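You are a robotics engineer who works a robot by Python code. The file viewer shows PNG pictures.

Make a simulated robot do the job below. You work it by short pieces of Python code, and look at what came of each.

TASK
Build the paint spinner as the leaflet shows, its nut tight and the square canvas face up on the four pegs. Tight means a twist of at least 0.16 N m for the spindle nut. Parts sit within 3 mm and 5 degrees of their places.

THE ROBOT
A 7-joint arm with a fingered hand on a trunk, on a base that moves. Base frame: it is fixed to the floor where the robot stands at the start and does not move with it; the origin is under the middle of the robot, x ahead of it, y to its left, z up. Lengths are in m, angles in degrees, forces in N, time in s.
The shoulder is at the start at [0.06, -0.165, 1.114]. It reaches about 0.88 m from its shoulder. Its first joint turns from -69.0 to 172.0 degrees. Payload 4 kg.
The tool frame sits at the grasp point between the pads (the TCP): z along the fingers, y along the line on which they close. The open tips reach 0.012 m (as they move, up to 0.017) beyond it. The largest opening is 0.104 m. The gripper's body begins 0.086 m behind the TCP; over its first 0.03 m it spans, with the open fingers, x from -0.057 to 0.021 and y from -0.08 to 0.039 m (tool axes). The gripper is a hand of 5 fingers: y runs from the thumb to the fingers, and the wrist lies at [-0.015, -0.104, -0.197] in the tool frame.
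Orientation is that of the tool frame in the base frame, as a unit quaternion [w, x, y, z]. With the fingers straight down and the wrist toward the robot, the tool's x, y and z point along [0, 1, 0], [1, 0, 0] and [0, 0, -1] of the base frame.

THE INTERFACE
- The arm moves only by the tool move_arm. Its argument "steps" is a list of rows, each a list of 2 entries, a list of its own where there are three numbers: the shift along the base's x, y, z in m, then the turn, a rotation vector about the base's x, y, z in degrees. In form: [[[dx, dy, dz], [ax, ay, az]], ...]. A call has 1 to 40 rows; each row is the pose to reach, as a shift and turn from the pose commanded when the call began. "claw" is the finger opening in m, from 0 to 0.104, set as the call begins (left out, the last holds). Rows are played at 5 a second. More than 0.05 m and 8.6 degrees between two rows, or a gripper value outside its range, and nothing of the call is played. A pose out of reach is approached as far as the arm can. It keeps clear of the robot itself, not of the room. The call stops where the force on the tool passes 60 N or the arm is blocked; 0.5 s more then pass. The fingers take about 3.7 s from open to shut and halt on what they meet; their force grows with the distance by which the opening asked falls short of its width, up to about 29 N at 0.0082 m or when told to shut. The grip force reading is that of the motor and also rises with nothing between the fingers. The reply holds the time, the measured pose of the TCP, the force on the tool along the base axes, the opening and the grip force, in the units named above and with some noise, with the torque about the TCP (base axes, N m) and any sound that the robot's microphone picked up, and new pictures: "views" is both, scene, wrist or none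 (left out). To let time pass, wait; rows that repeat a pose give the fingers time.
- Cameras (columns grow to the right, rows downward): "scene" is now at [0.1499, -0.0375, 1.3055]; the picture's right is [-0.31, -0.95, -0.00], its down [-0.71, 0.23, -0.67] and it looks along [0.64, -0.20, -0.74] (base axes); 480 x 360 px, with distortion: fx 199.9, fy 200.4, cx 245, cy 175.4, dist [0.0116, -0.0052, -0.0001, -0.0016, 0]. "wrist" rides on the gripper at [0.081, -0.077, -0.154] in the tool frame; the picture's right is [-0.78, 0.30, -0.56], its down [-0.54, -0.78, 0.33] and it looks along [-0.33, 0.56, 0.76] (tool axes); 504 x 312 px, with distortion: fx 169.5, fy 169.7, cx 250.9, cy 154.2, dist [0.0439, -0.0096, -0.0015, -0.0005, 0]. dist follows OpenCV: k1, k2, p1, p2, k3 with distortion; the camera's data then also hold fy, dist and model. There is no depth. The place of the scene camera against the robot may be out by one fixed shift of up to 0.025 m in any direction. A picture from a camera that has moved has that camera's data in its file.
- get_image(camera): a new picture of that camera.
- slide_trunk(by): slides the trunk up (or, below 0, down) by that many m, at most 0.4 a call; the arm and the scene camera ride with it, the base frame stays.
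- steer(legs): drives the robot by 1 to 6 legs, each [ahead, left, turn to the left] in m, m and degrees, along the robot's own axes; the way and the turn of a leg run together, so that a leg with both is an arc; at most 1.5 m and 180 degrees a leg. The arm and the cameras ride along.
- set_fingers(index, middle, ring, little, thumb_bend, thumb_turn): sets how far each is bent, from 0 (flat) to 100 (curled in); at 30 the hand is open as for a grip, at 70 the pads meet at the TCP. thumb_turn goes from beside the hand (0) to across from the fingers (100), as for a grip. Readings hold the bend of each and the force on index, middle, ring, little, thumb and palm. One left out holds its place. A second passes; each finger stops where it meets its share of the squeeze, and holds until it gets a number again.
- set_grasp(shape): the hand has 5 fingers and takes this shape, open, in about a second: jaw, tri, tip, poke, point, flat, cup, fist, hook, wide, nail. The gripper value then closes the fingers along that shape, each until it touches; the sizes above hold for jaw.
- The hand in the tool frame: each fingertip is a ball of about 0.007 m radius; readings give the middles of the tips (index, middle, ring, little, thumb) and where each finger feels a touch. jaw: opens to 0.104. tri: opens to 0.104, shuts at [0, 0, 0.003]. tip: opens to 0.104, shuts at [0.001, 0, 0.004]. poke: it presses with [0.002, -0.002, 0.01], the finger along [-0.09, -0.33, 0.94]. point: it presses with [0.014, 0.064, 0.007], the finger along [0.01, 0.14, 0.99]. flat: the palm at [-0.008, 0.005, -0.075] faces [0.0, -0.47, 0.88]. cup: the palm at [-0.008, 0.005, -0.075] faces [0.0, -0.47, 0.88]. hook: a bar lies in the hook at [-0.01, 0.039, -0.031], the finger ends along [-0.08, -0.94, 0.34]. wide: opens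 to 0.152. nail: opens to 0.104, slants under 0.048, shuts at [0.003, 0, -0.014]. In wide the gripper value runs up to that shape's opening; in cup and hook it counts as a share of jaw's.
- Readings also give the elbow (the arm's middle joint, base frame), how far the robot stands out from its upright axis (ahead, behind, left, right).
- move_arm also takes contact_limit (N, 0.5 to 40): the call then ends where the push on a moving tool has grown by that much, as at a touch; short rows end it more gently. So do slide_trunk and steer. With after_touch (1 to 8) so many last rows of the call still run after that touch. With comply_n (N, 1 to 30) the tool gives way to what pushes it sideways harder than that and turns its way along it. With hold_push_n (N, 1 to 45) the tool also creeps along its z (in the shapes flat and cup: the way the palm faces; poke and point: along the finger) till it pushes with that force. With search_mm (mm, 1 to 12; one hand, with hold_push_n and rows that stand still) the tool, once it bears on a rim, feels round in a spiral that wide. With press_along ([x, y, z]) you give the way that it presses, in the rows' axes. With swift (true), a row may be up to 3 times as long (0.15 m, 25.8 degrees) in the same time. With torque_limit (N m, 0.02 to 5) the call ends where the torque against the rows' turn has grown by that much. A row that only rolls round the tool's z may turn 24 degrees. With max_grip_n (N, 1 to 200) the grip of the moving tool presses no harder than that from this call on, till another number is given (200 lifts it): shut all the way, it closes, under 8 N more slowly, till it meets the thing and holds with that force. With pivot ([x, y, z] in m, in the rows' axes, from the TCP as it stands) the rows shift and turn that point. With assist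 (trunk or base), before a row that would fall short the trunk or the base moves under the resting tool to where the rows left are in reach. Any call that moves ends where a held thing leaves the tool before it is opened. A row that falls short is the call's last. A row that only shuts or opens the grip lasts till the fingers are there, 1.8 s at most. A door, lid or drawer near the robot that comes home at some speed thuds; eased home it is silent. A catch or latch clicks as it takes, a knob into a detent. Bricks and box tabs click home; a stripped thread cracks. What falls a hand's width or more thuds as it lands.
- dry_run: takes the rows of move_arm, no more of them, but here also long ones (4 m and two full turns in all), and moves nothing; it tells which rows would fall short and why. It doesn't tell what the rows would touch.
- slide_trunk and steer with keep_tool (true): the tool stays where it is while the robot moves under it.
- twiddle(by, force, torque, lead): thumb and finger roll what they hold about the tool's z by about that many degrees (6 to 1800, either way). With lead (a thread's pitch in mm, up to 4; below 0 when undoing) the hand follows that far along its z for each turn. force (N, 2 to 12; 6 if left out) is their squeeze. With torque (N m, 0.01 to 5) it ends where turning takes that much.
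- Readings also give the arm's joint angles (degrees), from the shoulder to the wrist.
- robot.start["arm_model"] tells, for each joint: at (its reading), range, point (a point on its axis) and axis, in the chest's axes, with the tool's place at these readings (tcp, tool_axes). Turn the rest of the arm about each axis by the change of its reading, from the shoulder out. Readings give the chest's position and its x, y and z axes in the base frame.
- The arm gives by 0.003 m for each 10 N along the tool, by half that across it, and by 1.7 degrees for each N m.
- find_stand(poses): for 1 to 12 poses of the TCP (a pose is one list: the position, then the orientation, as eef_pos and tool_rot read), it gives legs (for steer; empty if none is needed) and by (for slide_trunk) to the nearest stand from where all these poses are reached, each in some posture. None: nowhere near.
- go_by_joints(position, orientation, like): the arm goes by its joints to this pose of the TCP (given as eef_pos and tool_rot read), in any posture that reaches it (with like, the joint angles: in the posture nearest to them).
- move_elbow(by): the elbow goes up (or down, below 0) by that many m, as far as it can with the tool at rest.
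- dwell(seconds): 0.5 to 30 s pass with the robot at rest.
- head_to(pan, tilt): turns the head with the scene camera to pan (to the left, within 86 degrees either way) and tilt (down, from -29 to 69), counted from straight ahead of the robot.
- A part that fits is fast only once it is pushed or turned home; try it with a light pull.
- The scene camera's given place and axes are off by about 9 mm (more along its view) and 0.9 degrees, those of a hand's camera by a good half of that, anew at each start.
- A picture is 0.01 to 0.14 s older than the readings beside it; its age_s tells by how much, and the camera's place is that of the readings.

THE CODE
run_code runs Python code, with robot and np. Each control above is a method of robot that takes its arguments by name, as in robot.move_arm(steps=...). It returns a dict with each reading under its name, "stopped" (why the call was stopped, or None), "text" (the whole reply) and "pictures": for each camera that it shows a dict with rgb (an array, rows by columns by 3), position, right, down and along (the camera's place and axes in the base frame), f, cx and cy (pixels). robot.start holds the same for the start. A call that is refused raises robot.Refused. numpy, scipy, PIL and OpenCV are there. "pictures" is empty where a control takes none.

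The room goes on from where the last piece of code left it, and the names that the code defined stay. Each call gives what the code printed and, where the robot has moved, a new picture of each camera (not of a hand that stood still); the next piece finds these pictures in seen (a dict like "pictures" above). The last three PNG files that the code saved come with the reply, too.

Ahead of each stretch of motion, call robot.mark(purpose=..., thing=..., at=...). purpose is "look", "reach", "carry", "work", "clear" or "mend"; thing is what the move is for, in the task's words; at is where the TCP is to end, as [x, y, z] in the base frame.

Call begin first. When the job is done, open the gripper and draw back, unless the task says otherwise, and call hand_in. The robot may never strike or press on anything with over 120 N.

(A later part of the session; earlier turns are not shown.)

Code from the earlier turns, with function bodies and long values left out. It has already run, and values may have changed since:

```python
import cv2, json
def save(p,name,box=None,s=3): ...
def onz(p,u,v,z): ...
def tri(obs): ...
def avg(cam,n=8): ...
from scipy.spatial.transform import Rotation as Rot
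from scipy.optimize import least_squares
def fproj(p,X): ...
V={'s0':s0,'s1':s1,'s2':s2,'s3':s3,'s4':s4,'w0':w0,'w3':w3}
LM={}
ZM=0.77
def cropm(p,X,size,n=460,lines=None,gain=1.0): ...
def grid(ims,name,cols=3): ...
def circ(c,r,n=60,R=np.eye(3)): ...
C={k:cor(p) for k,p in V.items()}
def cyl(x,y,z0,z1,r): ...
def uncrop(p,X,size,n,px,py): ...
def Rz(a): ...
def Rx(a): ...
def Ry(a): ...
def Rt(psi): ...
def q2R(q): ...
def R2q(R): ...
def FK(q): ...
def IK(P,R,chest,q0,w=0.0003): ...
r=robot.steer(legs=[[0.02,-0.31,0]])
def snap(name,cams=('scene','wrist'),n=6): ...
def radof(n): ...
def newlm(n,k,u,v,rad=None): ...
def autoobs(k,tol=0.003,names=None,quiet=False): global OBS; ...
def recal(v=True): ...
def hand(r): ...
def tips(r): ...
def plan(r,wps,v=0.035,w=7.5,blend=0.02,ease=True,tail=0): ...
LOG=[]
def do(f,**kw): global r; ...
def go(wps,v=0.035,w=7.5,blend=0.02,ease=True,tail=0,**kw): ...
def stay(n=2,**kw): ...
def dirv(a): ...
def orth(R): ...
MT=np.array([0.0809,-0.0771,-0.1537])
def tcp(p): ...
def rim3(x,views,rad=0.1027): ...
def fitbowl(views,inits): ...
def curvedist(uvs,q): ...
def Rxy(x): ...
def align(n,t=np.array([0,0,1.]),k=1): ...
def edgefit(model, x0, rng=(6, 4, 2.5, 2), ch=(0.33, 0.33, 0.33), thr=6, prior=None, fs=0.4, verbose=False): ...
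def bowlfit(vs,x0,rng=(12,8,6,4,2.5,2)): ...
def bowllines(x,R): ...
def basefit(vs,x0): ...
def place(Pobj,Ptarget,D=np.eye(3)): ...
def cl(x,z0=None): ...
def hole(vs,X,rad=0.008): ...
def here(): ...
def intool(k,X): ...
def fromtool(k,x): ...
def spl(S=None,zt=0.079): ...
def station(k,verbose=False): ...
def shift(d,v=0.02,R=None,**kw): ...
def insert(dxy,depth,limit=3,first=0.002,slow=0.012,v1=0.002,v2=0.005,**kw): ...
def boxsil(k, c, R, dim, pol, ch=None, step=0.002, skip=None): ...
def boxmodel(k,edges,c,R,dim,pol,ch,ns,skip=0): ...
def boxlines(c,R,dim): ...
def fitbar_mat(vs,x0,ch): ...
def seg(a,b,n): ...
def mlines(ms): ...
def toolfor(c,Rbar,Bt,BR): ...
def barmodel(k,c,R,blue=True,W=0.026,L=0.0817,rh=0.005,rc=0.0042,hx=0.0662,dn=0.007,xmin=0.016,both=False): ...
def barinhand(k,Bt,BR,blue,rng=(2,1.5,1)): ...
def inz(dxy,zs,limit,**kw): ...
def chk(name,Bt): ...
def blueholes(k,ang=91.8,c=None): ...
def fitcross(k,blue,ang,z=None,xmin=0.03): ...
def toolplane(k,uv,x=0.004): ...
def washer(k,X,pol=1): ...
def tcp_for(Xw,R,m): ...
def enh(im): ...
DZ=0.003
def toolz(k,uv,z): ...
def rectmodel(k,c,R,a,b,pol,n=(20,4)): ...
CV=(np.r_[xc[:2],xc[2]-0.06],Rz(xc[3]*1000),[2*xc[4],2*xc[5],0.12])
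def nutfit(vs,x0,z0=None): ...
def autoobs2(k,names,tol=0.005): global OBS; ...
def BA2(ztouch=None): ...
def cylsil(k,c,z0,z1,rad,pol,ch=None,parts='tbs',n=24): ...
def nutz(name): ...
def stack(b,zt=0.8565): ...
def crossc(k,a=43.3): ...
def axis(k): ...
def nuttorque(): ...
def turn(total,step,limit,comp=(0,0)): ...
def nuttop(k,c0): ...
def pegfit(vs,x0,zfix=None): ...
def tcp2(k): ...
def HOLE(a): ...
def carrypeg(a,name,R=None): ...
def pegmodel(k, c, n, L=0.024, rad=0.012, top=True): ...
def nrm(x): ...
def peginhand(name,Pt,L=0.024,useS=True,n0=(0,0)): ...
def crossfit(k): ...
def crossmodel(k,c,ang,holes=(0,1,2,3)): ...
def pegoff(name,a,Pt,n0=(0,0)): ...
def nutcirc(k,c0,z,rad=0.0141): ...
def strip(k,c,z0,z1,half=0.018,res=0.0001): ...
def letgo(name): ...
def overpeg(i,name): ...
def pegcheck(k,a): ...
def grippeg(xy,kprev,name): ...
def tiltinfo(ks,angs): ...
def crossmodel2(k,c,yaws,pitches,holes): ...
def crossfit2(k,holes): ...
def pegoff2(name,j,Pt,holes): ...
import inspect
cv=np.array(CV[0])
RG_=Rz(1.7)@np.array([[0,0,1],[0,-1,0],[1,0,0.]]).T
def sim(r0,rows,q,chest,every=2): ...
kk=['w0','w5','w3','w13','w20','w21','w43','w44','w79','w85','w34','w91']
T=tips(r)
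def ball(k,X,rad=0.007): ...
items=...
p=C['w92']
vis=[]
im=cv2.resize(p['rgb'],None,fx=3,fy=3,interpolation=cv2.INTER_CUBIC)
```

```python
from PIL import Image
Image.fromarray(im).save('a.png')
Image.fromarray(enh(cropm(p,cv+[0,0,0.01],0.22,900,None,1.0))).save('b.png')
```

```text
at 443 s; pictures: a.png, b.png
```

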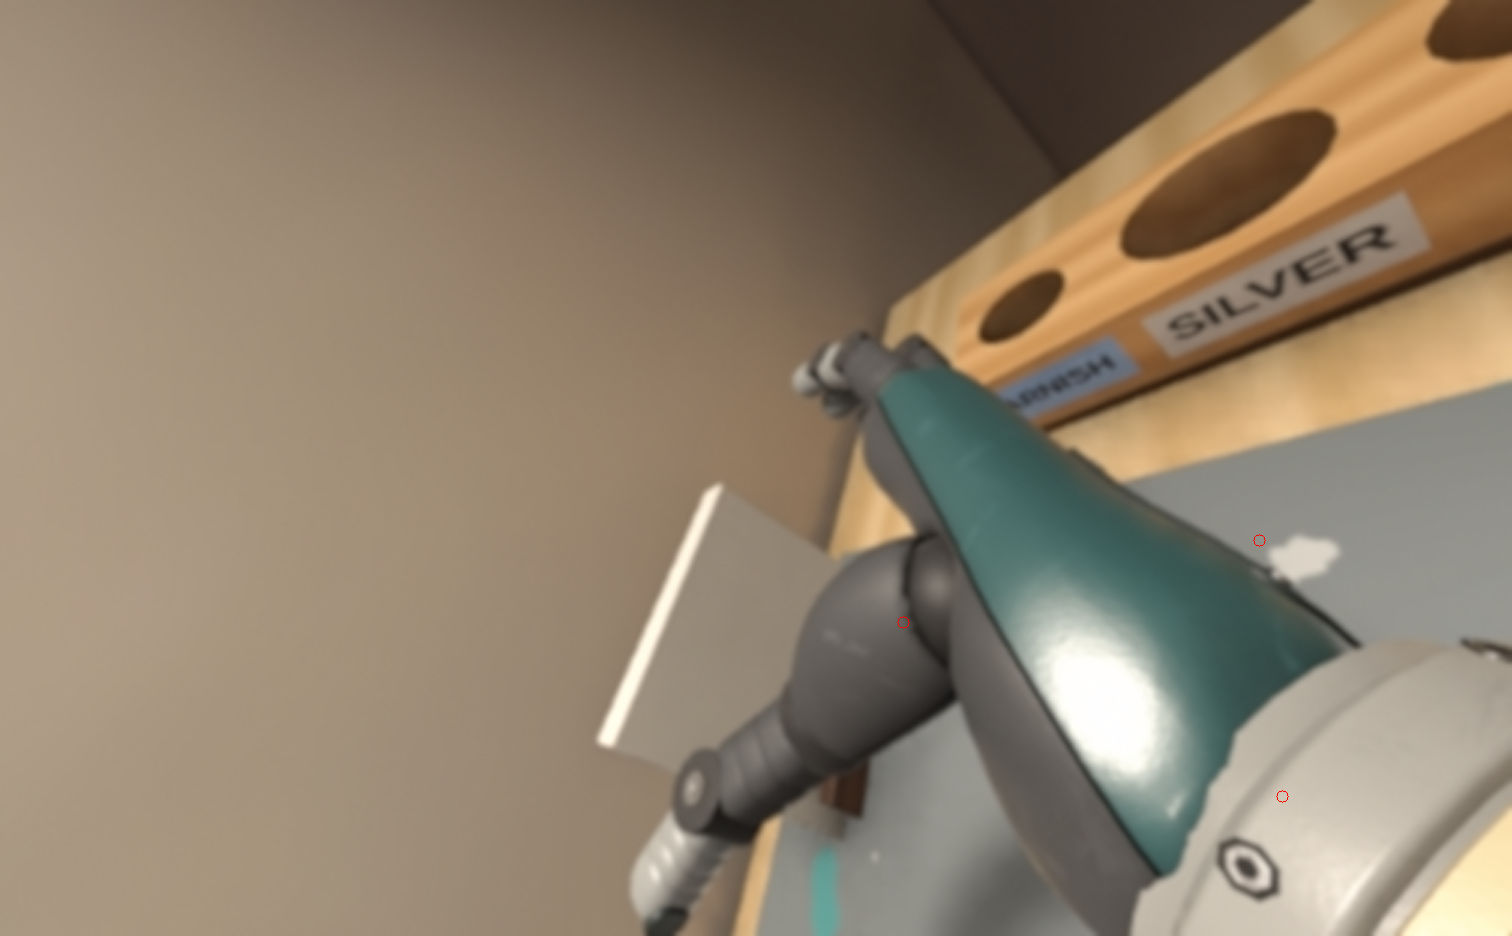

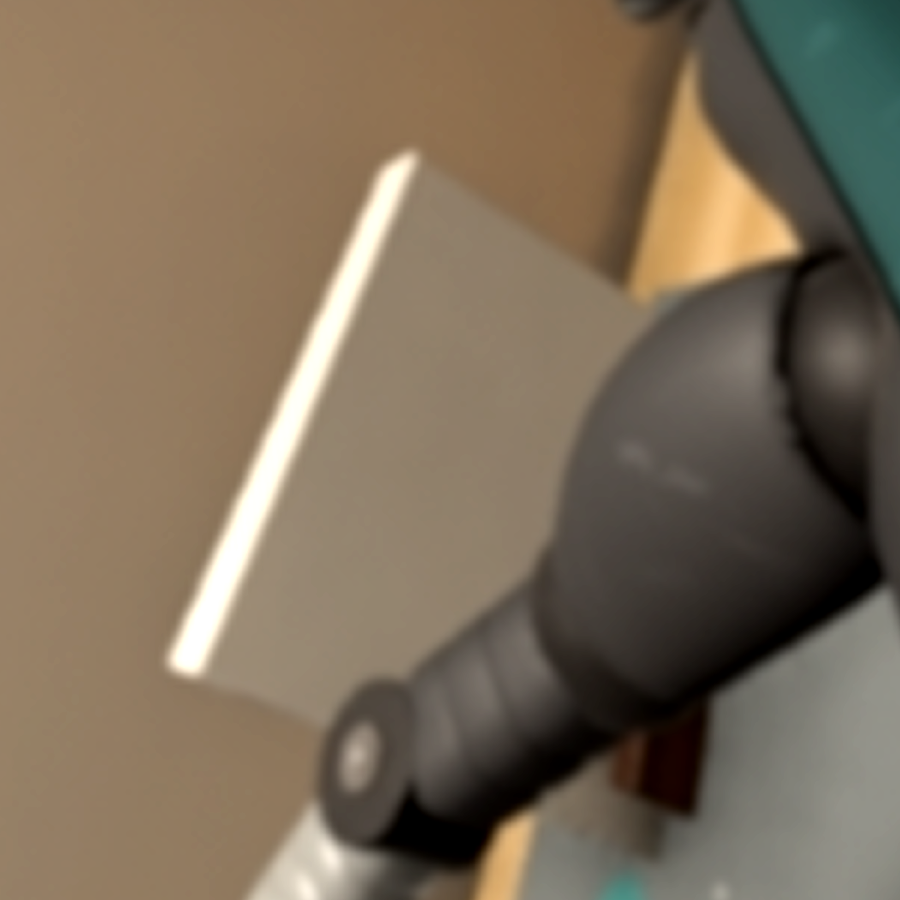

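```python
U=lambda x,y: np.array([x,y])/3-0.5
pts={'white':(U(1303,557),ZM),'dot':(U(875,856),ZM),'tabc':(U(891,308),0.771),'h1':(U(1022,306),0.822),'h2':(U(1226,185),0.822)}
for n_,(q,z) in pts.items(): print(n_,onz(p,q[0],q[1],z))
guess={n_:onz(p,q[0]-8,q[1]-4,z) for n_,(q,z) in pts.items()}
ims=[]
for k in ('s90','w5','w0'):
    for n_ in pts:
        X=guess[n_];ims.append(cropm(C[k],X,0.14,300,[circ(X,0.002)],1.2))
grid(ims,'a.png',5)
```

```text
white [ 0.7437 -0.3392  0.7738]
dot [ 0.8864 -0.2291  0.7738]
tabc [ 0.9797 -0.6636  0.771 ]
h1 [ 0.8042 -0.4618  0.822 ]
h2 [ 0.7282 -0.465   0.822 ]
at 443 s; pictures: a.png
```

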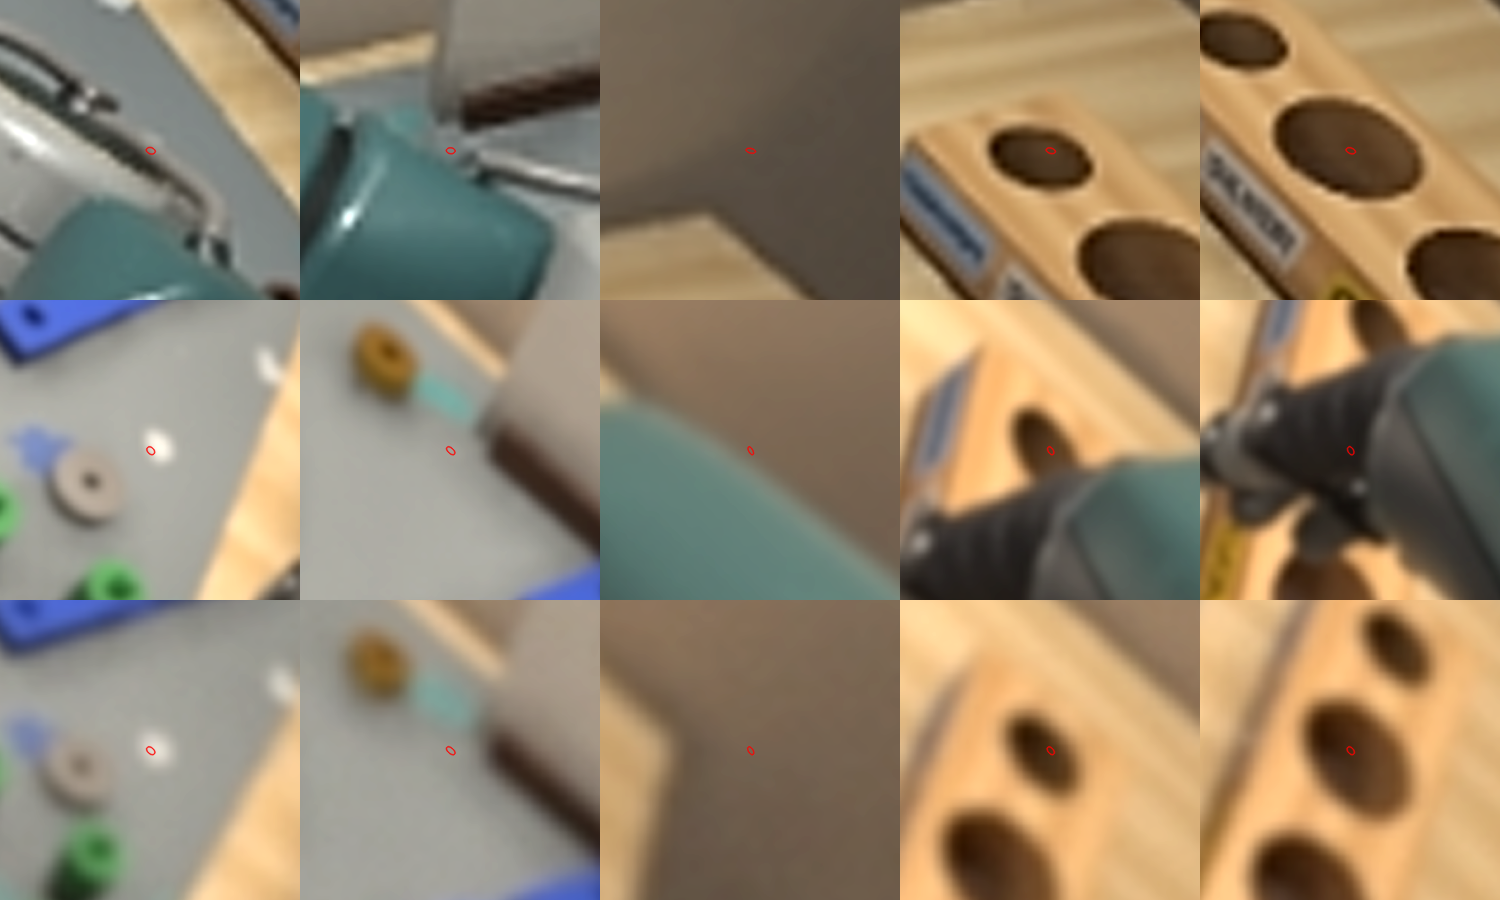

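```python
def uc(k,n_,x,y): return uncrop(C[k],guess[n_],0.14,300,x,y)
obs={'tabc':[('s90',uc('s90','tabc',710,213)),('w0',uc('w0','tabc',673,737))],
     'h1':[('s90',uc('s90','h1',1040,158)),('w0',uc('w0','h1',1042,754))],
     'h2':[('s90',uc('s90','h2',1347,148)),('w0',uc('w0','h2',1358,760))]}
XL={}
for n_,o in obs.items():
    X,e=tri([(C[k],*q) for k,q in o]);print(n_,X,e,[onz(C[k],*q,pts[n_][1]) for k,q in o]);XL[n_]=X
ub=lambda x,y: uncrop(p,cv+[0,0,0.01],0.22,900,x,y)
Rcv=CV[1];TH=0.015
cor3=lambda a,b,c_: cv+Rcv@np.array([a*0.06,b*TH/2,c_*0.06])
known=[(cor3(1,1,1),ub(201,678)),(cor3(1,-1,1),ub(168,664)),(cor3(-1,1,1),ub(418,148)),(cor3(-1,-1,1),ub(381,170)),(cor3(1,1,-1),ub(658,861)),(np.array(LM['white3']),pts['white'][0])]
def moved(p,x):
    q=dict(p);D=Rot.from_rotvec(x[3:6]).as_matrix();q['position']=p['position']+x[:3]
    for a in('right','down','along'): q[a]=D@p[a]
    return q
def f(x):
    q=moved(p,x);e=[(fproj(q,X[None])[0]-u)/0.5 for X,u in known]
    for i,n_ in enumerate(obs):
        X=x[6+3*i:9+3*i]
        e+=[(fproj(q,X[None])[0]-pts[n_][0])/0.7]+[(fproj(C[k],X[None])[0]-u)/0.6 for k,u in obs[n_]]
    e+=[[(x[8]-0.771)/0.002,(x[11]-x[14])/0.0005]]
    return np.concatenate(e)
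s=least_squares(f,np.r_[np.zeros(6),np.concatenate(list(XL.values()))],x_scale=0.001)
x=s.x;print('shift',x[:3],'rot deg',np.degrees(x[3:6]),x[6:].reshape(3,3));print(s.fun.round(1))
cov=np.linalg.inv(s.jac.T@s.jac);print('sd',np.sqrt(np.diag(cov))[:3],np.degrees(np.sqrt(np.diag(cov))[3:6]))
P,R=tcp(V['w92']);D=Rot.from_rotvec(x[3:6]).as_matrix()
Ptrue=p['position']+x[:3]+D@(P-p['position']);Rtrue=D@R
print('tcp true - read',Ptrue-P);print('canvas in tool',Rtrue.T@(cv-Ptrue));print(np.degrees(Rot.from_matrix(RG_@Rtrue.T).as_rotvec()))
C['wfix']=moved(p,x)
Tt=Ptrue+np.array(r['fingertips'])@Rtrue.T
grid([cropm(C[k],hand(r)[0],0.26,760,boxlines(cv,Rcv,[0.12,TH,0.12])+[ball(k,X) for X in Tt],1.3) for k in ('s92','wfix')],'a.png',2)
```

```text
tabc [ 0.9984 -0.6864  0.7687] [array([ 0.1, -0.3]), array([-0.3,  0.2])] [array([ 0.9936, -0.6813,  0.771 ]), array([ 0.9975, -0.6862,  0.771 ])]
h1 [ 0.821  -0.4834  0.8154] [array([ 0., -0.]), array([-0.,  0.])] [array([ 0.815 , -0.4766,  0.822 ]), array([ 0.8124, -0.4814,  0.822 ])]
h2 [ 0.7412 -0.4898  0.8136] [array([-0.,  0.]), array([ 0., -0.])] [array([ 0.7351, -0.4813,  0.822 ]), array([ 0.7316, -0.4871,  0.822 ])]
shift [ 0.0064 -0.0048  0.0074] rot deg [0.2753 0.2408 0.6129] [[ 0.9999 -0.6842  0.769 ]
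 [ 0.8205 -0.4832  0.8162]
 [ 0.7386 -0.4881  0.8162]]
[-1.6 -0.8  0.4  1.1 -0.2  0.   2.3 -1.9  1.4  1.3 -1.1  0.1  0.1 -1.5 -0.8 -0.8 -0.8 -0.5  0.1  0.1  0.2 -0.1  0.  -0.1 -0.   0.1  0.6  0.2 -0.2
 -0.3 -1.   0. ]
sd [0.0019 0.0013 0.0014] [0.1987 0.4668 0.2999]
tcp true - read [ 0.0067 -0.0027  0.0064]
canvas in tool [-0.0625 -0.0024  0.0556]
[ 0.1036 -0.2526 -0.826 ]
at 443 s; pictures: a.png
```

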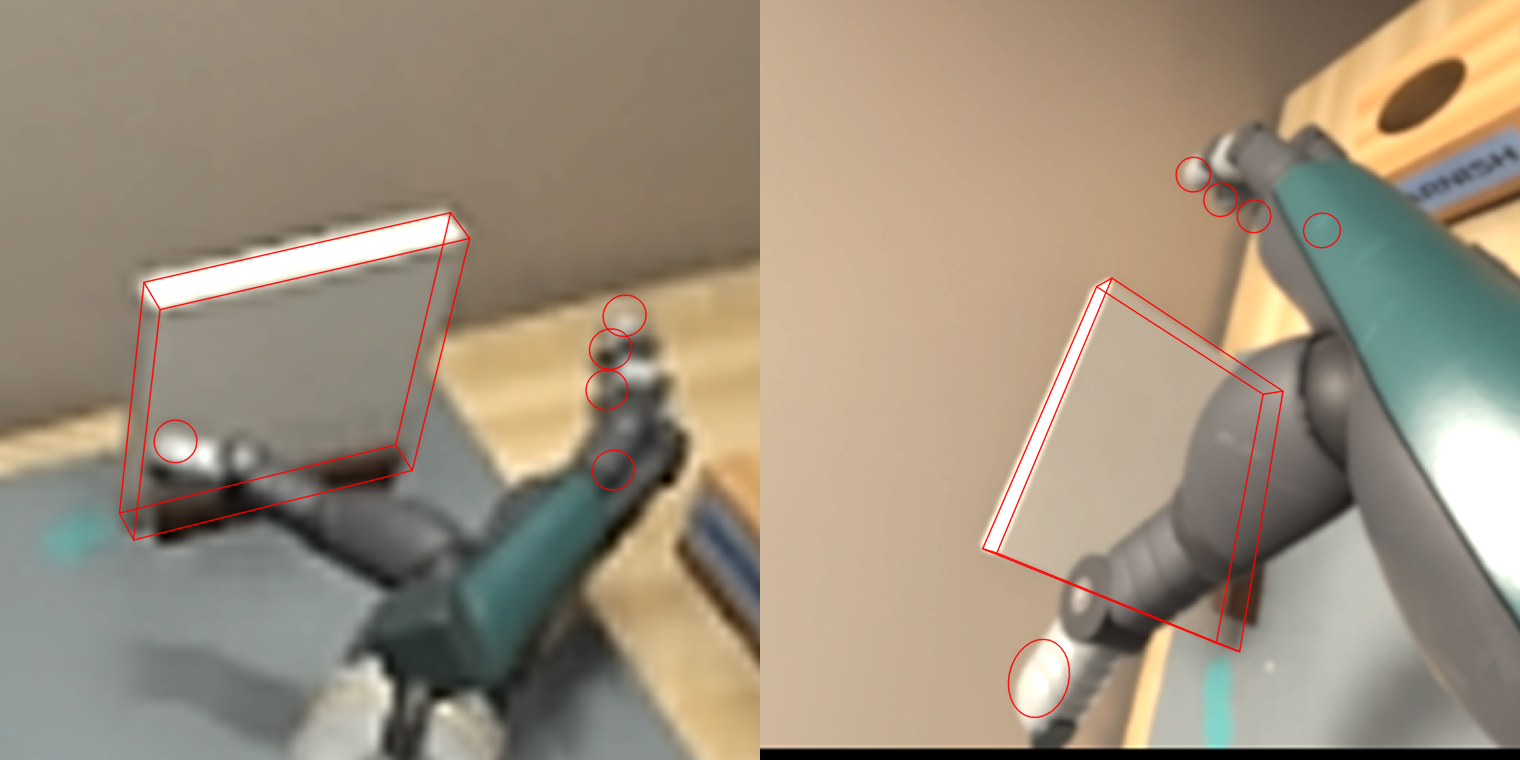

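```python
P,R=hand(r)
d=R@(np.array([-0.0615,-0.002,0.057])-np.array([-0.046,-0.001,-0.0035]));print(d)
Rn=Rot.from_rotvec(np.radians([0.1,-0.2,-0.7])).as_matrix()@R
go([(P+d*[0.5,0.7,0.8],Rn),(P+d,Rn)],v=0.014,claw=0.14,tail=1)
print(r['fingertips'],r['bend'])
snap('93',n=10)
C['wfix']=moved(C['w93'],x)
def truepose(k,x):
    p=C[k];P,R=tcp(V[k]);D=Rot.from_rotvec(x[3:6]).as_matrix();return p['position']+x[:3]+D@(P-p['position']),D@R
Ptrue,Rtrue=truepose('w93',x);Tt=Ptrue+np.array(r['fingertips'])@Rtrue.T
print('canvas in tool',Rtrue.T@(cv-Ptrue))
grid([cropm(C[k],cv+[0,0,0.04],0.22,760,boxlines(cv,Rcv,[0.12,TH,0.12])+[ball(k,X) for X in Tt],1.3) for k in ('s93','wfix')],'a.png',2)
```

```text
[ 0.0604  0.003  -0.0155]
stopped None; eef_pos [0.9245, -0.289, 0.874]; wrist_force [-0.4, 0.5, 0.0]; torque [0.0, 0.03, 0.0]; width 0.1408; grip_force 0.0; finger forces [0.0, 0.1, 0.0, 0.0, 0.0, 0.0]; joint angles [21.3, 1.6, 14.1, 58.8, 62.6, 24.9, 25.4]; 
  >> joints allow a turn about the tool's z of [10.0, -50.0]
   psi -89.1 z [ 0.9999  0.0156 -0.0001] elbow [0.4182, -0.1153, 0.9366]
[[0.0057, 0.0759, -0.0091], [-0.0112, 0.0765, -0.0078], [-0.0273, 0.0775, -0.0118], [-0.0447, 0.0737, -0.0323], [0.0005, -0.0774, -0.0082]] [19.0, 20.0, 17.0, 5.0, 0.0, 100.0]
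canvas in tool [-0.0458 -0.0033 -0.0044]
at 445 s; pictures: scene, wrist, a.png
```

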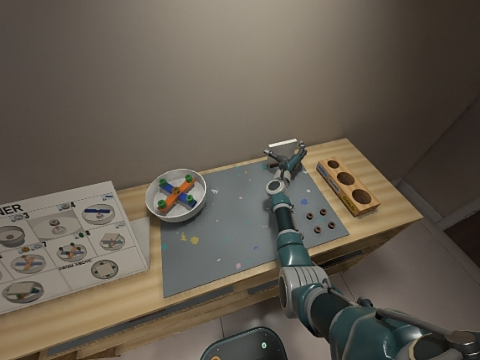

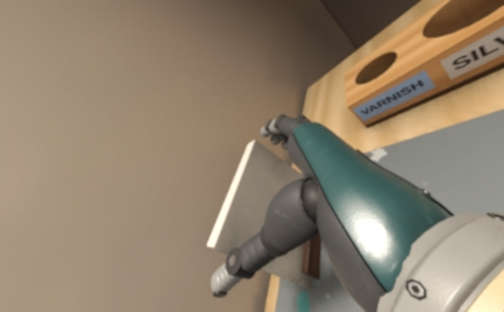

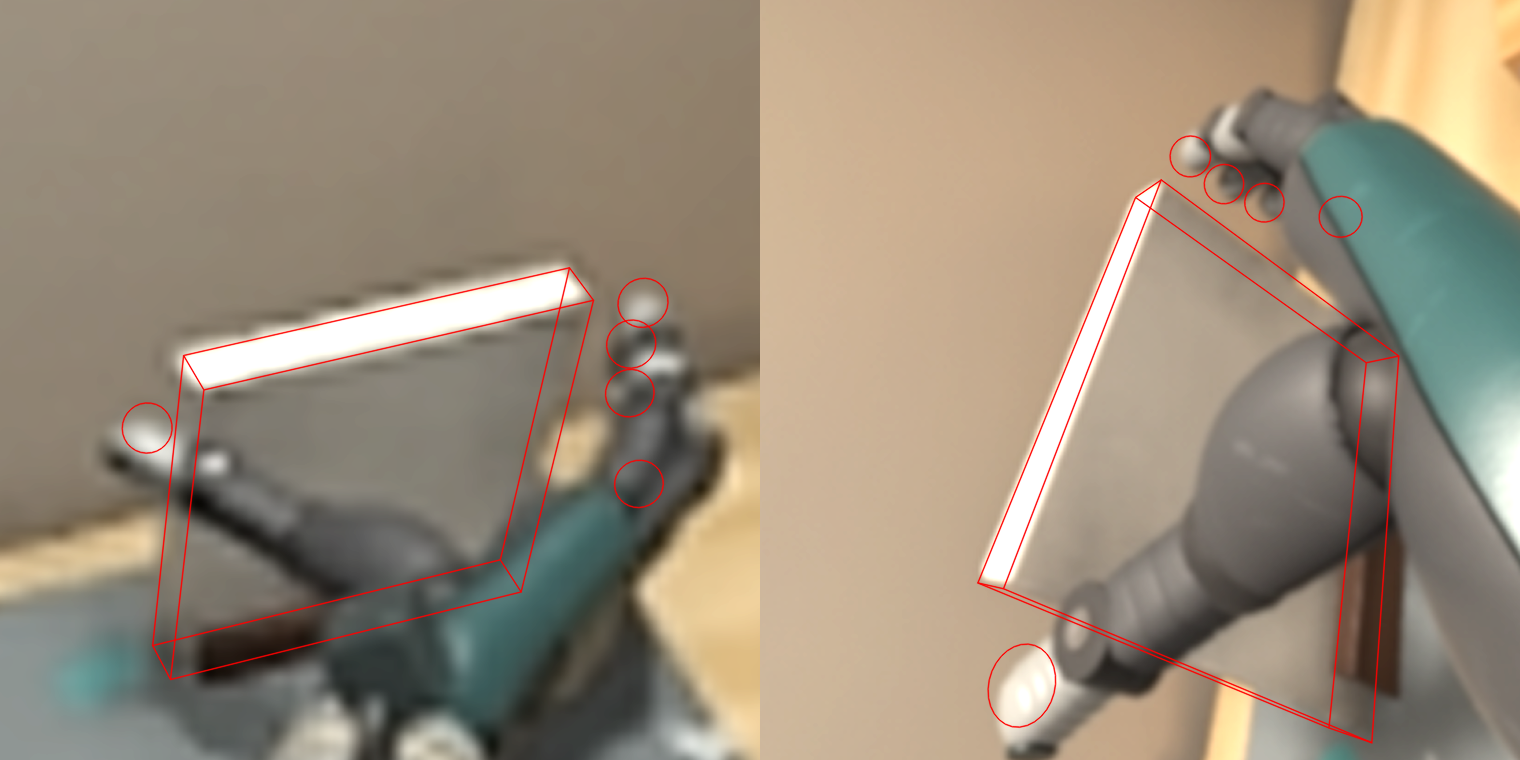

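```python
def rectify(k,P,R,xt,yr=(-0.11,0.11),zr=(-0.10,0.025),res=0.0002,gain=1.8,marks=None):
    ys=np.arange(yr[0],yr[1],res);zs=np.arange(zr[0],zr[1],res)
    Y,Z_=np.meshgrid(ys,zs);X=P+np.stack([np.full(Y.size,xt),Y.ravel(),Z_.ravel()],1)@R.T
    uv=fproj(C[k],X).reshape(Y.shape+(2,)).astype(np.float32)
    im=np.clip(cv2.remap(C[k]['rgb'].astype(np.float32),uv[...,0],uv[...,1],cv2.INTER_CUBIC)*gain,0,255).astype(np.uint8)
    for y in np.arange(-0.10,0.101,0.02): cv2.line(im,(int((y-yr[0])/res),0),(int((y-yr[0])/res),im.shape[0]),(0,255,255),1)
    for z in np.arange(-0.10,0.03,0.02): cv2.line(im,(0,int((z-zr[0])/res)),(im.shape[1],int((z-zr[0])/res)),(0,255,255),1)
    for m in (marks or []): cv2.circle(im,(int((m[1]-yr[0])/res),int((m[2]-zr[0])/res)),int(0.007/res),(255,0,0),1)
    return im
P,R=tcp(V['w93']);ft=r['fingertips']
a=rectify('w93',P,R,0.009,marks=[ft[0],ft[4]],gain=1.4)
b=rectify('s93',Ptrue-[0.001,0,0.002],Rtrue,0.004,marks=[ft[0],ft[4]])
Image.fromarray(np.vstack([a,b])).save('a.png')
```

```text
at 445 s; pictures: a.png
```

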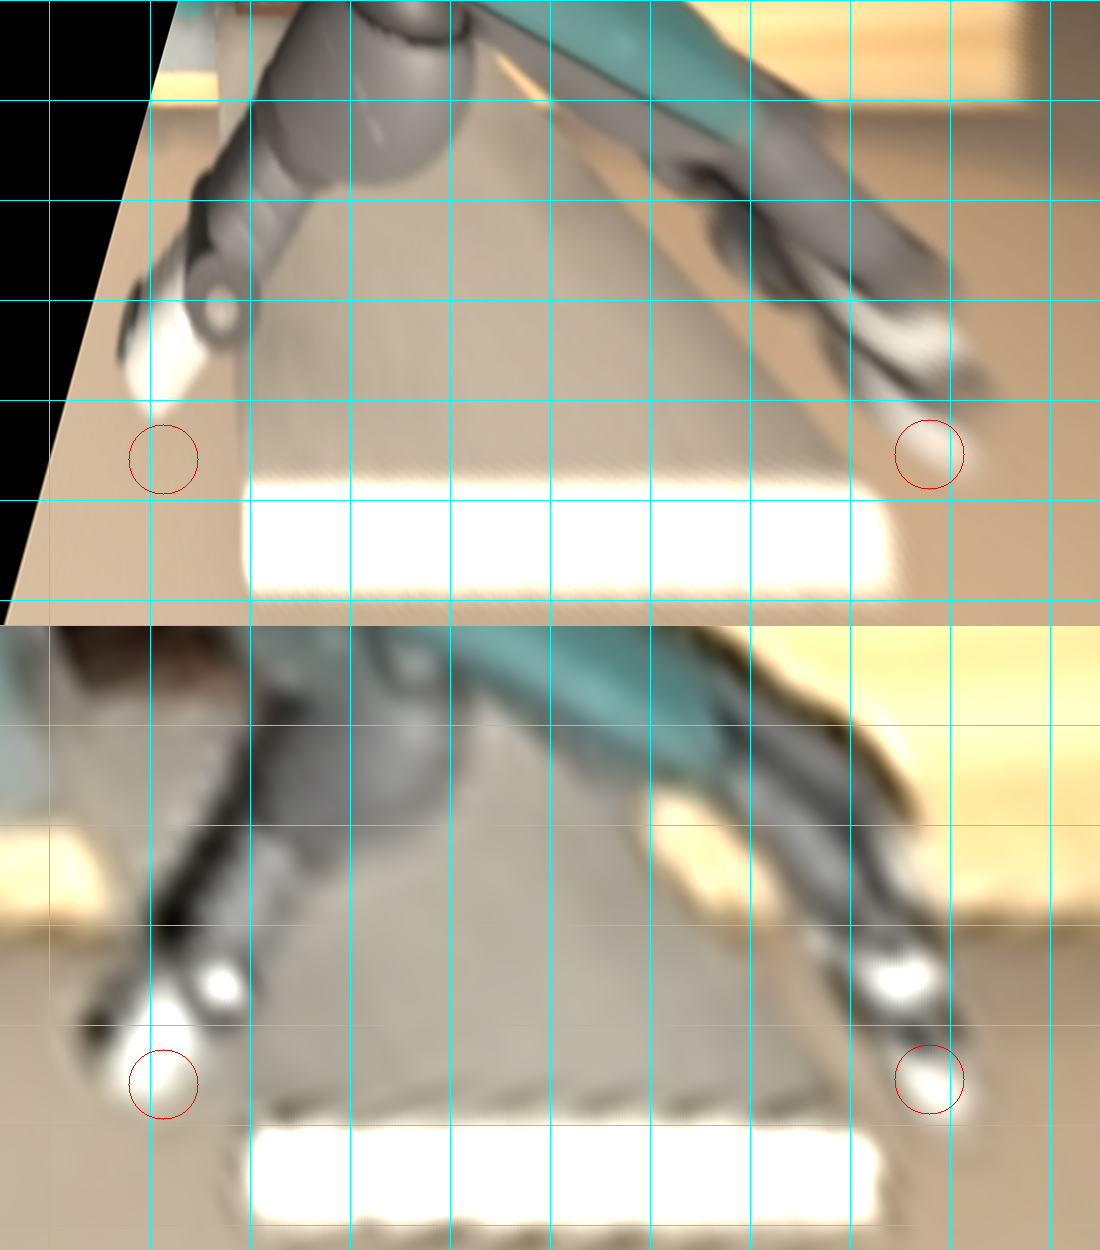

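```python
do(robot.move_arm,steps=[[[0,0.0018,0],[0,0,0]]]*3,claw=0.105,max_grip_n=14)
print(r['fingertips'],r['bend'])
snap('94',n=10)
C['wfix']=moved(C['w94'],x)
Ptrue,Rtrue=truepose('w94',x);Tt=Ptrue+np.array(r['fingertips'])@Rtrue.T
print('canvas in tool',Rtrue.T@(cv-Ptrue))
grid([cropm(C[k],cv+[0,0,0.04],0.22,760,boxlines(cv,Rcv,[0.12,TH,0.12])+[ball(k,X) for X in Tt],1.3) for k in ('s94','wfix')],'a.png',2)
```

```text
stopped None; eef_pos [0.9229, -0.2871, 0.8749]; wrist_force [-0.7, 0.8, 0.7]; torque [0.01, 0.0, -0.02]; width 0.121; grip_force 13.6; finger forces [0.4, 0.1, 0.1, 0.1, 0.2, 0.0]; joint angles [21.2, 1.2, 14.3, 59.1, 62.7, 24.8, 24.9]; 
  >> mean force [-0.3, 0.08, -0.16]
  >> touch [[0.0051, 0.056, 0.0069], None, None, None, None]
  >> joints allow a turn about the tool's z of [10.0, -50.0]
   psi -89.1 z [ 0.9999  0.0156 -0.    ] elbow [0.4187, -0.1107, 0.9349]
[[0.0063, 0.0591, 0.0005], [-0.0107, 0.0619, 0.0002], [-0.0262, 0.0622, -0.0016], [-0.0429, 0.0581, -0.0195], [-0.0003, -0.065, -0.0035]] [32.0, 28.0, 29.0, 30.0, 8.0, 100.0]
canvas in tool [-0.0471  0.0009 -0.0041]
at 446 s; pictures: scene, wrist, a.png
```

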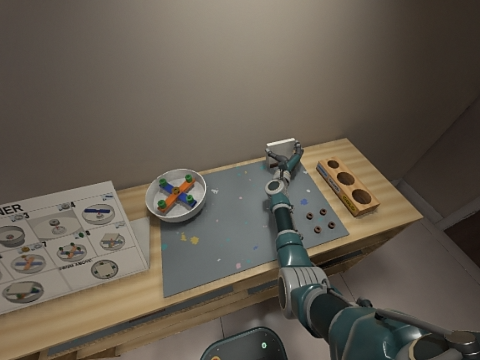

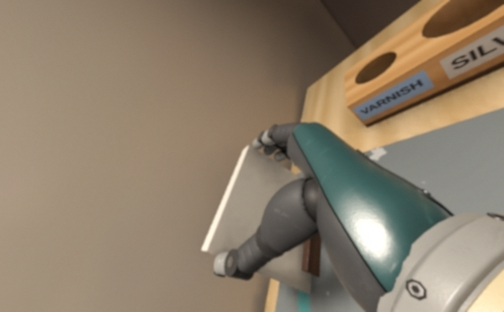

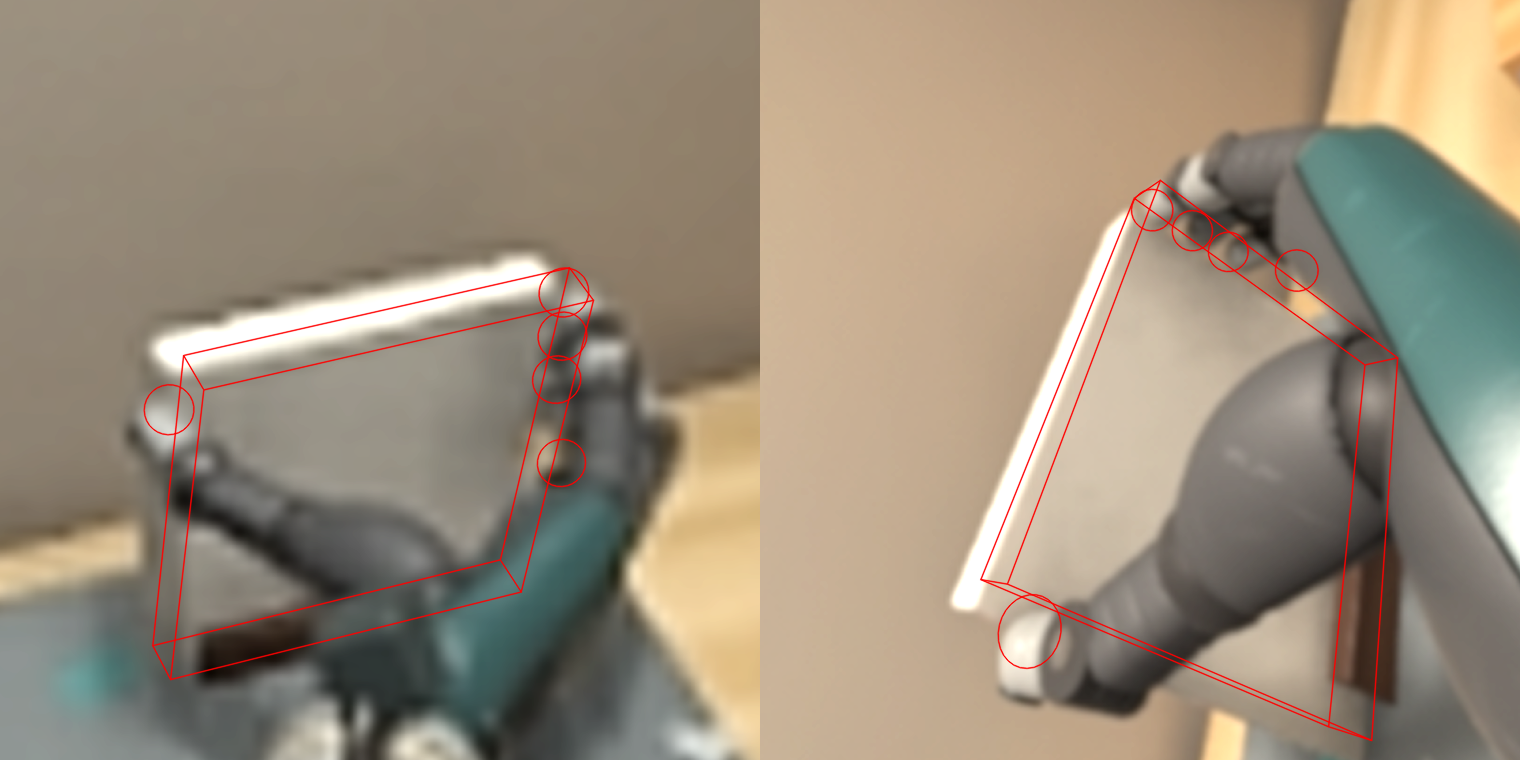

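```python
snap('95',n=12)
Xc=cv+[0.005,0,0.02]
grid([enh(cropm(C[k],Xc,0.22,900,None,1.0)) for k in ('s95','w95')],'a.png',2)
grid([enh(cropm(C[k],Xc,0.22,900,None,1.0)) for k in ('s93','w93')],'b.png',2)
print(r['text'])
```

```text
time_s: 446.1
eef_pos: [0.9229, -0.2871, 0.8749]
tool_rot: [-0.004, 0.707, 0.007, 0.707]
wrist_force: [-0.7, 0.8, 0.7]
mean force: [-0.3, 0.08, -0.16]
torque: [0.01, 0.0, -0.02]
width: 0.121
grip_force: 13.6
shape: wide
bend: [32.0, 28.0, 29.0, 30.0, 8.0, 100.0]
finger forces: [0.4, 0.1, 0.1, 0.1, 0.2, 0.0]
fingertips: [[0.0063, 0.0591, 0.0005], [-0.0107, 0.0619, 0.0002], [-0.0262, 0.0622, -0.0016], [-0.0429, 0.0581, -0.0195], [-0.0003, -0.065, -0.0035]]
touch: [[0.0051, 0.056, 0.0069], -, -, -, -]
joint angles: [21.2, 1.2, 14.3, 59.1, 62.7, 24.8, 24.9]
elbow: [0.4187, -0.1107, 0.9349]
joints allow a turn about the tool's z of: [10.0, -50.0]
trunk travel left (down, up): [-0.74, 0.17]
robot x, y, heading: [0.2196, 0.0651, -0.4]
stands out: [0.718, 0.24, 0.24, 0.428]
chest position: [0.222, 0.0604, 1.2462]
chest axes: [[1.0, -0.0064, -0.0023], [0.0064, 1.0, 0.0022], [0.0023, -0.0022, 1.0]]
head pan, tilt: [-15.1, 49.9]
at 446 s; pictures: a.png, b.png
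```

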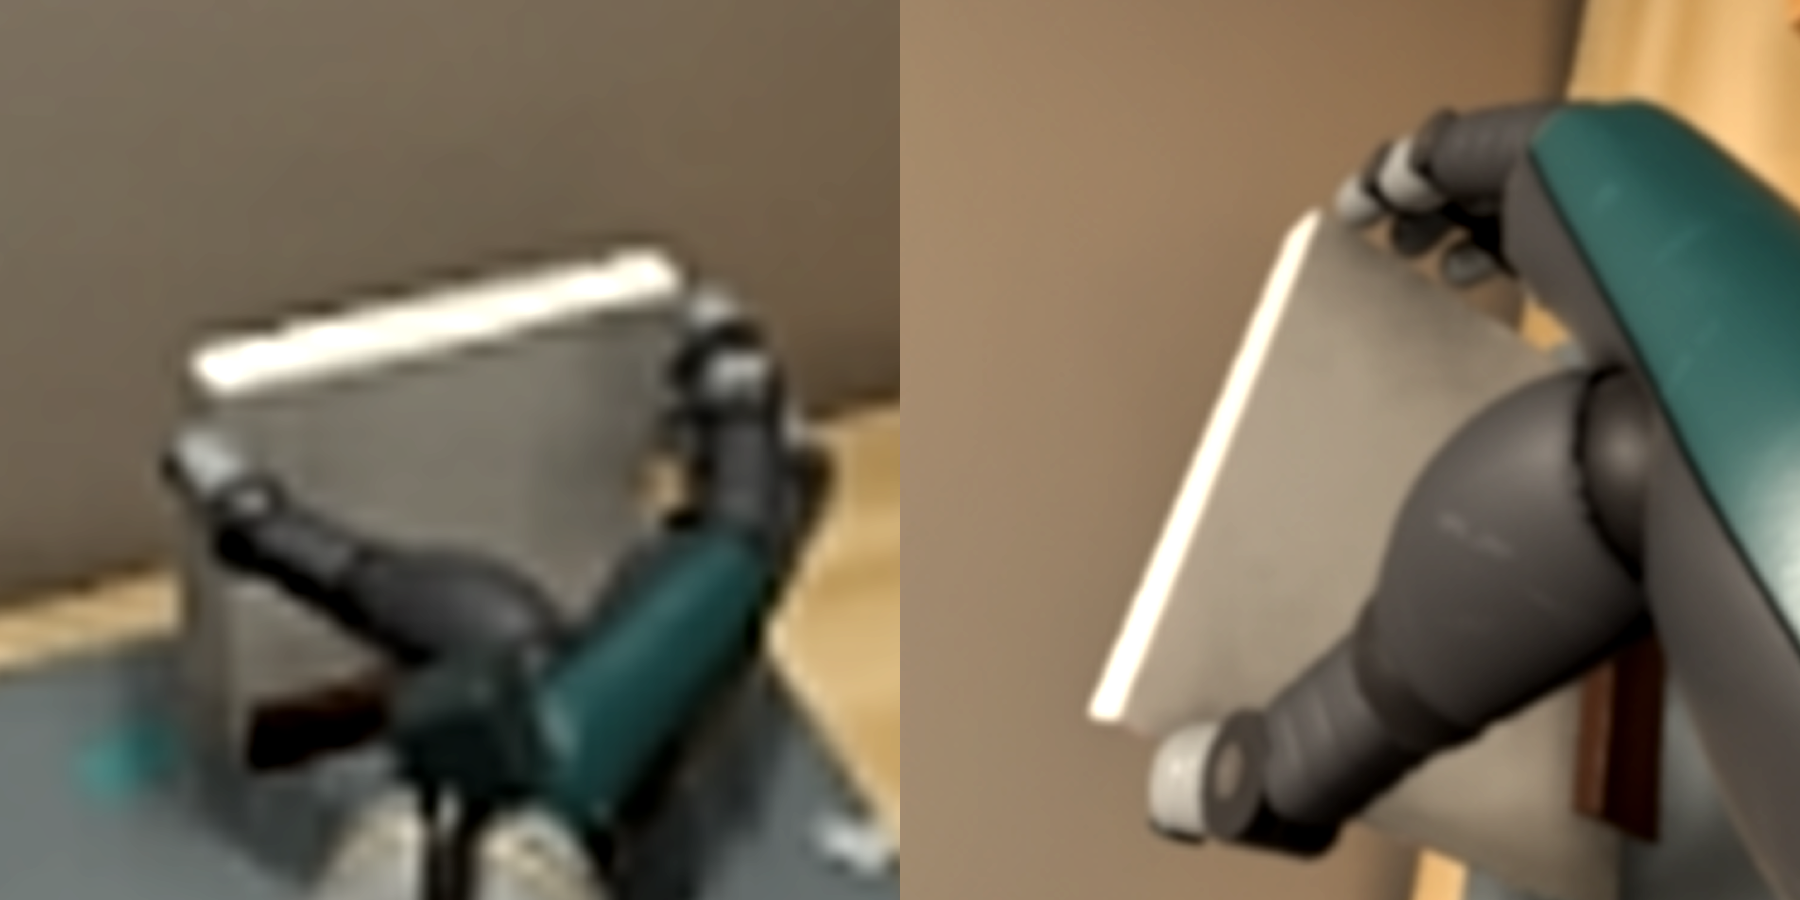

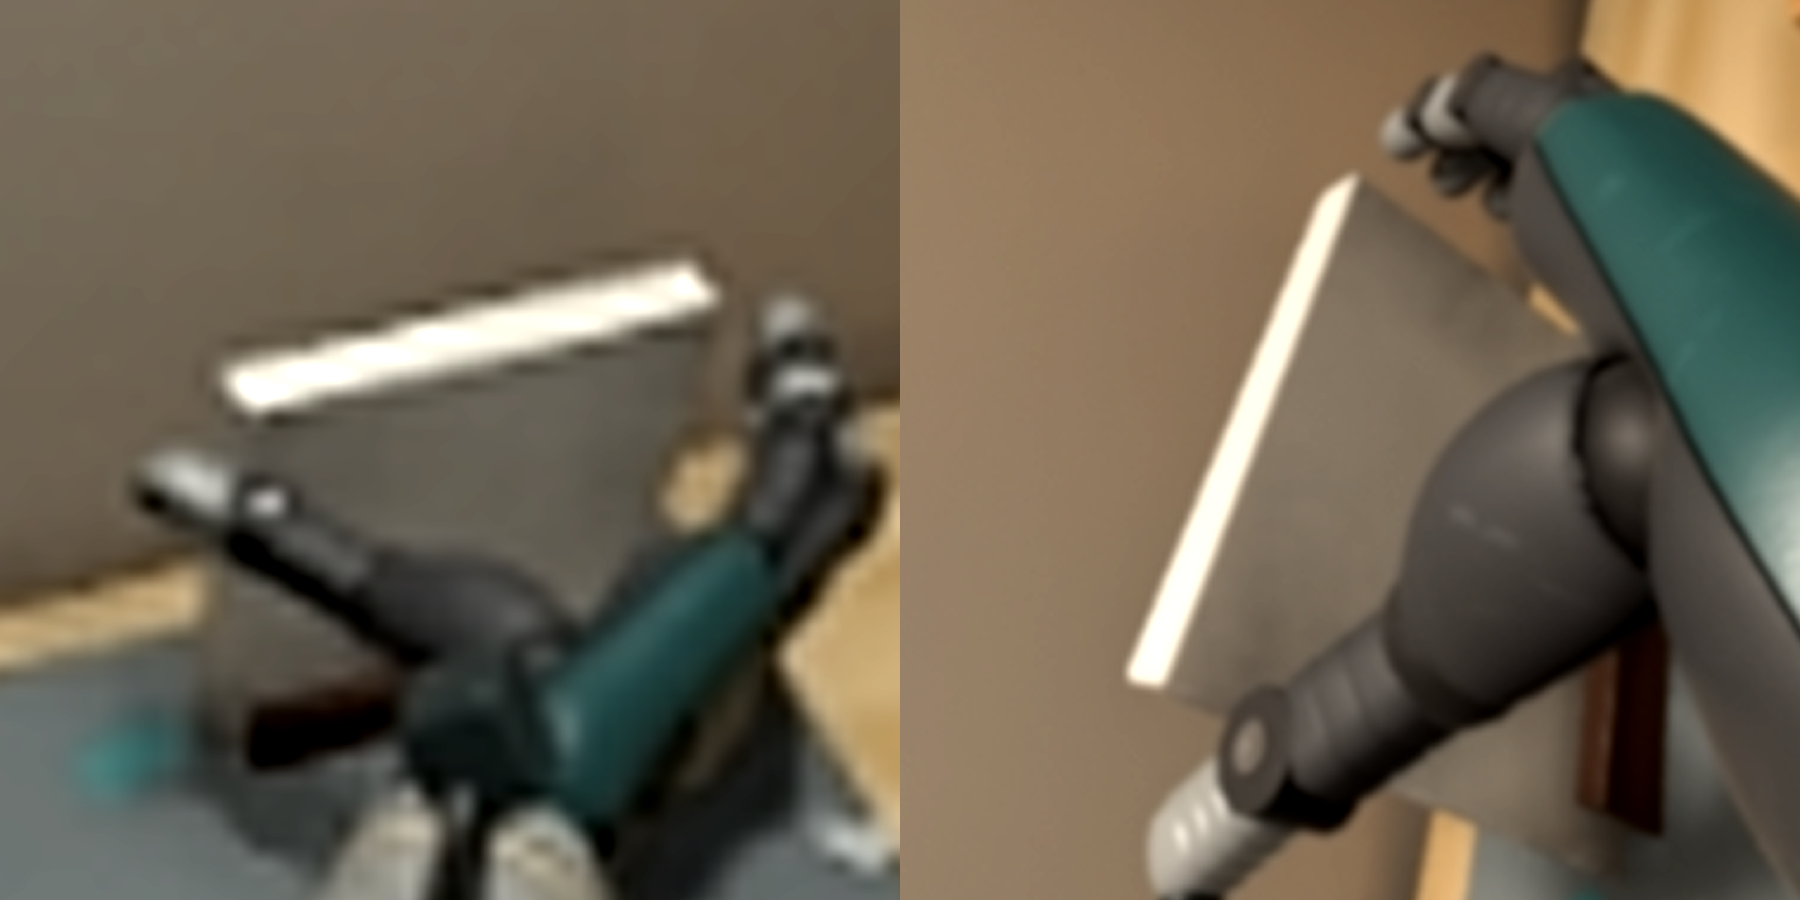

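```python
cor_={'w93':{'TLF':(1161,690),'TLB':(1128,682),'TRF':(1359,173),'TRB':(1319,197),'BLF':(1617,872)},
      'w95':{'TLF':(1117,723),'TLB':(1090,716),'TRF':(1320,207),'TRB':(1289,228),'BLF':(1618,906)},
      's93':{'TLF':(250,416),'TLB':(221,374),'TRF':(722,299),'TRB':(694,260)},
      's95':{'TLF':(220,394),'TLB':(192,356),'TRF':(682,281),'TRB':(655,250)}}
sg={'TLF':(1,1,1),'TLB':(1,-1,1),'TRF':(-1,1,1),'TRB':(-1,-1,1),'BLF':(1,1,-1)}
def cpose(y): return cv+y[:3],Rot.from_rotvec(y[3:6]).as_matrix()@Rcv
res={}
for nm in ('93','95'):
    def f(y):
        c_,R_=cpose(y);e=[]
        for k in ('w'+nm,'s'+nm):
            q=moved(C[k],x) if k[0]=='w' else C[k]
            for n_,u in cor_[k].items():
                X=c_+R_@(np.array(sg[n_])*[0.06,y[6]/2,0.06]);e.append(fproj(q,X[None])[0]-uncrop(C[k],Xc,0.22,900,*u))
        e.append([y[2]/0.001,y[3]/0.01])
        return np.concatenate(e)
    s=least_squares(f,np.r_[np.zeros(6),0.015],x_scale=0.001);y=s.x;c_,R_=cpose(y);res[nm]=y
    Pt_,Rt_=truepose('w'+nm,x)
    print(nm,y[:3],np.degrees(y[3:6]),y[6],s.fun.round(1))
    for n_ in sg: print('  ',n_,Rt_.T@(c_+R_@(np.array(sg[n_])*[0.06,y[6]/2,0.06])-Pt_))
# touches on the mat from the log
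for L_ in LOG:
    if L_.get('shape')=='nail' and L_['eef_pos'][2]<0.80: print(L_['eef_pos'],L_['wrist_force'],L_['width'],L_['fingertips'][0],L_['fingertips'][4],L_.get('touch'))
```

```text
93 [ 0.0037 -0.0016 -0.001 ] [-0.439  -1.4863  0.3635] 0.01596459149108571 [ 0.4 -0.2 -0.5 -0.1 -0.8 -0.3  0.1 -0.5 -0.3  0.8  0.4 -0.1  0.6 -0.3  0.3  0.1  0.1 -0.1 -1.  -0.8]
   TLF [ 0.0125 -0.0618 -0.0111]
   TLB [ 0.013  -0.062   0.0049]
   TRF [ 0.0133  0.0582 -0.0099]
   TRB [0.0138 0.058  0.006 ]
   BLF [-0.1074 -0.0611 -0.0075]
95 [-0.0419 -0.0203  0.0536] [-5.6801 98.263  32.8974] 0.00902168284446488 [ -1.5 -17.8  12.8  -9.1   4.2  21.8  15.6  21.5   5.1  13.7   3.2  -1.4   4.3   2.9  -5.5   1.3  -4.5   5.   53.6  -9.9]
   TLF [ 0.0244 -0.0551 -0.0118]
   TLB [ 0.016  -0.0576 -0.0139]
   TRF [-0.0167  0.0498  0.0294]
   TRB [-0.0252  0.0473  0.0273]
   BLF [ 0.0375 -0.0072 -0.121 ]
[0.6772, 0.1496, 0.7775] [-0.8, 0.1, -0.8] 0.0267 [0.0019, 0.021, -0.0137] [0.0024, -0.0212, -0.0153] None
[0.6798, 0.1499, 0.7705] [0.1, 0.4, 0.6] 0.0267 [0.0019, 0.021, -0.0137] [0.0024, -0.0212, -0.0153] None
[0.6792, 0.1503, 0.7627] [-1.5, -1.3, 5.3] 0.0269 [0.0019, 0.021, -0.0137] [0.0027, -0.0215, -0.016] [[0.0065, 0.0177, -0.0058], None, None, None, [-0.0005, -0.0227, -0.0082]]
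[0.6787, 0.1503, 0.7617] [-1.2, -0.4, 2.3] 0.0083 [0.0043, 0.0105, -0.0131] [0.0033, -0.0146, -0.0154] [[0.0021, 0.0055, -0.0068], None, None, None, [0.0014, -0.0097, -0.0063]]
[0.6723, 0.1498, 0.7906] [1.0, 0.7, -0.2] 0.0079 [0.0031, 0.0101, -0.0134] [0.0033, -0.0146, -0.0154] [[0.0009, 0.0053, -0.0065], None, None, None, [-0.0001, -0.0092, -0.0074]]
at 446 s; pictures: none, as the robot has not moved
```

```python
print(DZ)
for nm in ('93','95'):
    def f(y):
        c_,R_=cpose(y);e=[]
        for k in ('w'+nm,'s'+nm):
            q=moved(C[k],x) if k[0]=='w' else C[k]
            for n_,u in cor_[k].items():
                X=c_+R_@(np.array(sg[n_])*[0.06,y[6]/2,0.06]);e.append(fproj(q,X[None])[0]-uncrop(C[k],Xc,0.22,900,0,0)-(uncrop(C[k],Xc,0.22,900,100,100)-uncrop(C[k],Xc,0.22,900,0,0))/100*np.array([u[0]%900,u[1]]))
        e.append([y[2]/0.001,y[3]/0.01])
        return np.concatenate(e)
    s=least_squares(f,np.r_[np.zeros(6),0.015],x_scale=0.001);y=s.x;c_,R_=cpose(y);res[nm]=y
    Pt_,Rt_=truepose('w'+nm,x)
    print(nm,y[:3],np.degrees(y[3:6]),y[6],s.fun.round(1))
    for n_ in sg: print('  ',n_,Rt_.T@(c_+R_@(np.array(sg[n_])*[0.06,y[6]/2,0.06])-Pt_))
P,R=tcp(V['w95']);print('cam in tool',R.T@(C['w95']['position']-P),MT)
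```

```text
0.003
93 [ 0.0037 -0.0016 -0.001 ] [-0.439  -1.4863  0.3635] 0.015964591485076528 [ 0.4 -0.2 -0.5 -0.1 -0.8 -0.3  0.1 -0.5 -0.3  0.8  0.4 -0.1  0.6 -0.3  0.3  0.1  0.1 -0.1 -1.  -0.8]
   TLF [ 0.0125 -0.0618 -0.0111]
   TLB [ 0.013  -0.062   0.0049]
   TRF [ 0.0133  0.0582 -0.0099]
   TRB [0.0138 0.058  0.006 ]
   BLF [-0.1074 -0.0611 -0.0075]
95 [0.0074 0.0056 0.0001] [-0.6541  4.2276  0.5612] 0.015802502606165218 [ 0.5 -0.5  0.7 -0.2 -0.3 -0.6  0.1  0.1 -0.6  1.3 -0.4 -0.4 -0.3 -0.4 -0.  -0.4 -0.3 -0.7  0.1 -1.1]
   TLF [ 0.0129 -0.065  -0.001 ]
   TLB [ 0.0118 -0.0651  0.0147]
   TRF [0.014  0.055  0.0004]
   TRB [0.0129 0.0548 0.0161]
   BLF [-0.1069 -0.0637 -0.0092]
cam in tool [ 0.0767 -0.0704 -0.1569] [ 0.0809 -0.0771 -0.1537]
at 446 s; pictures: none, as the robot has not moved
```

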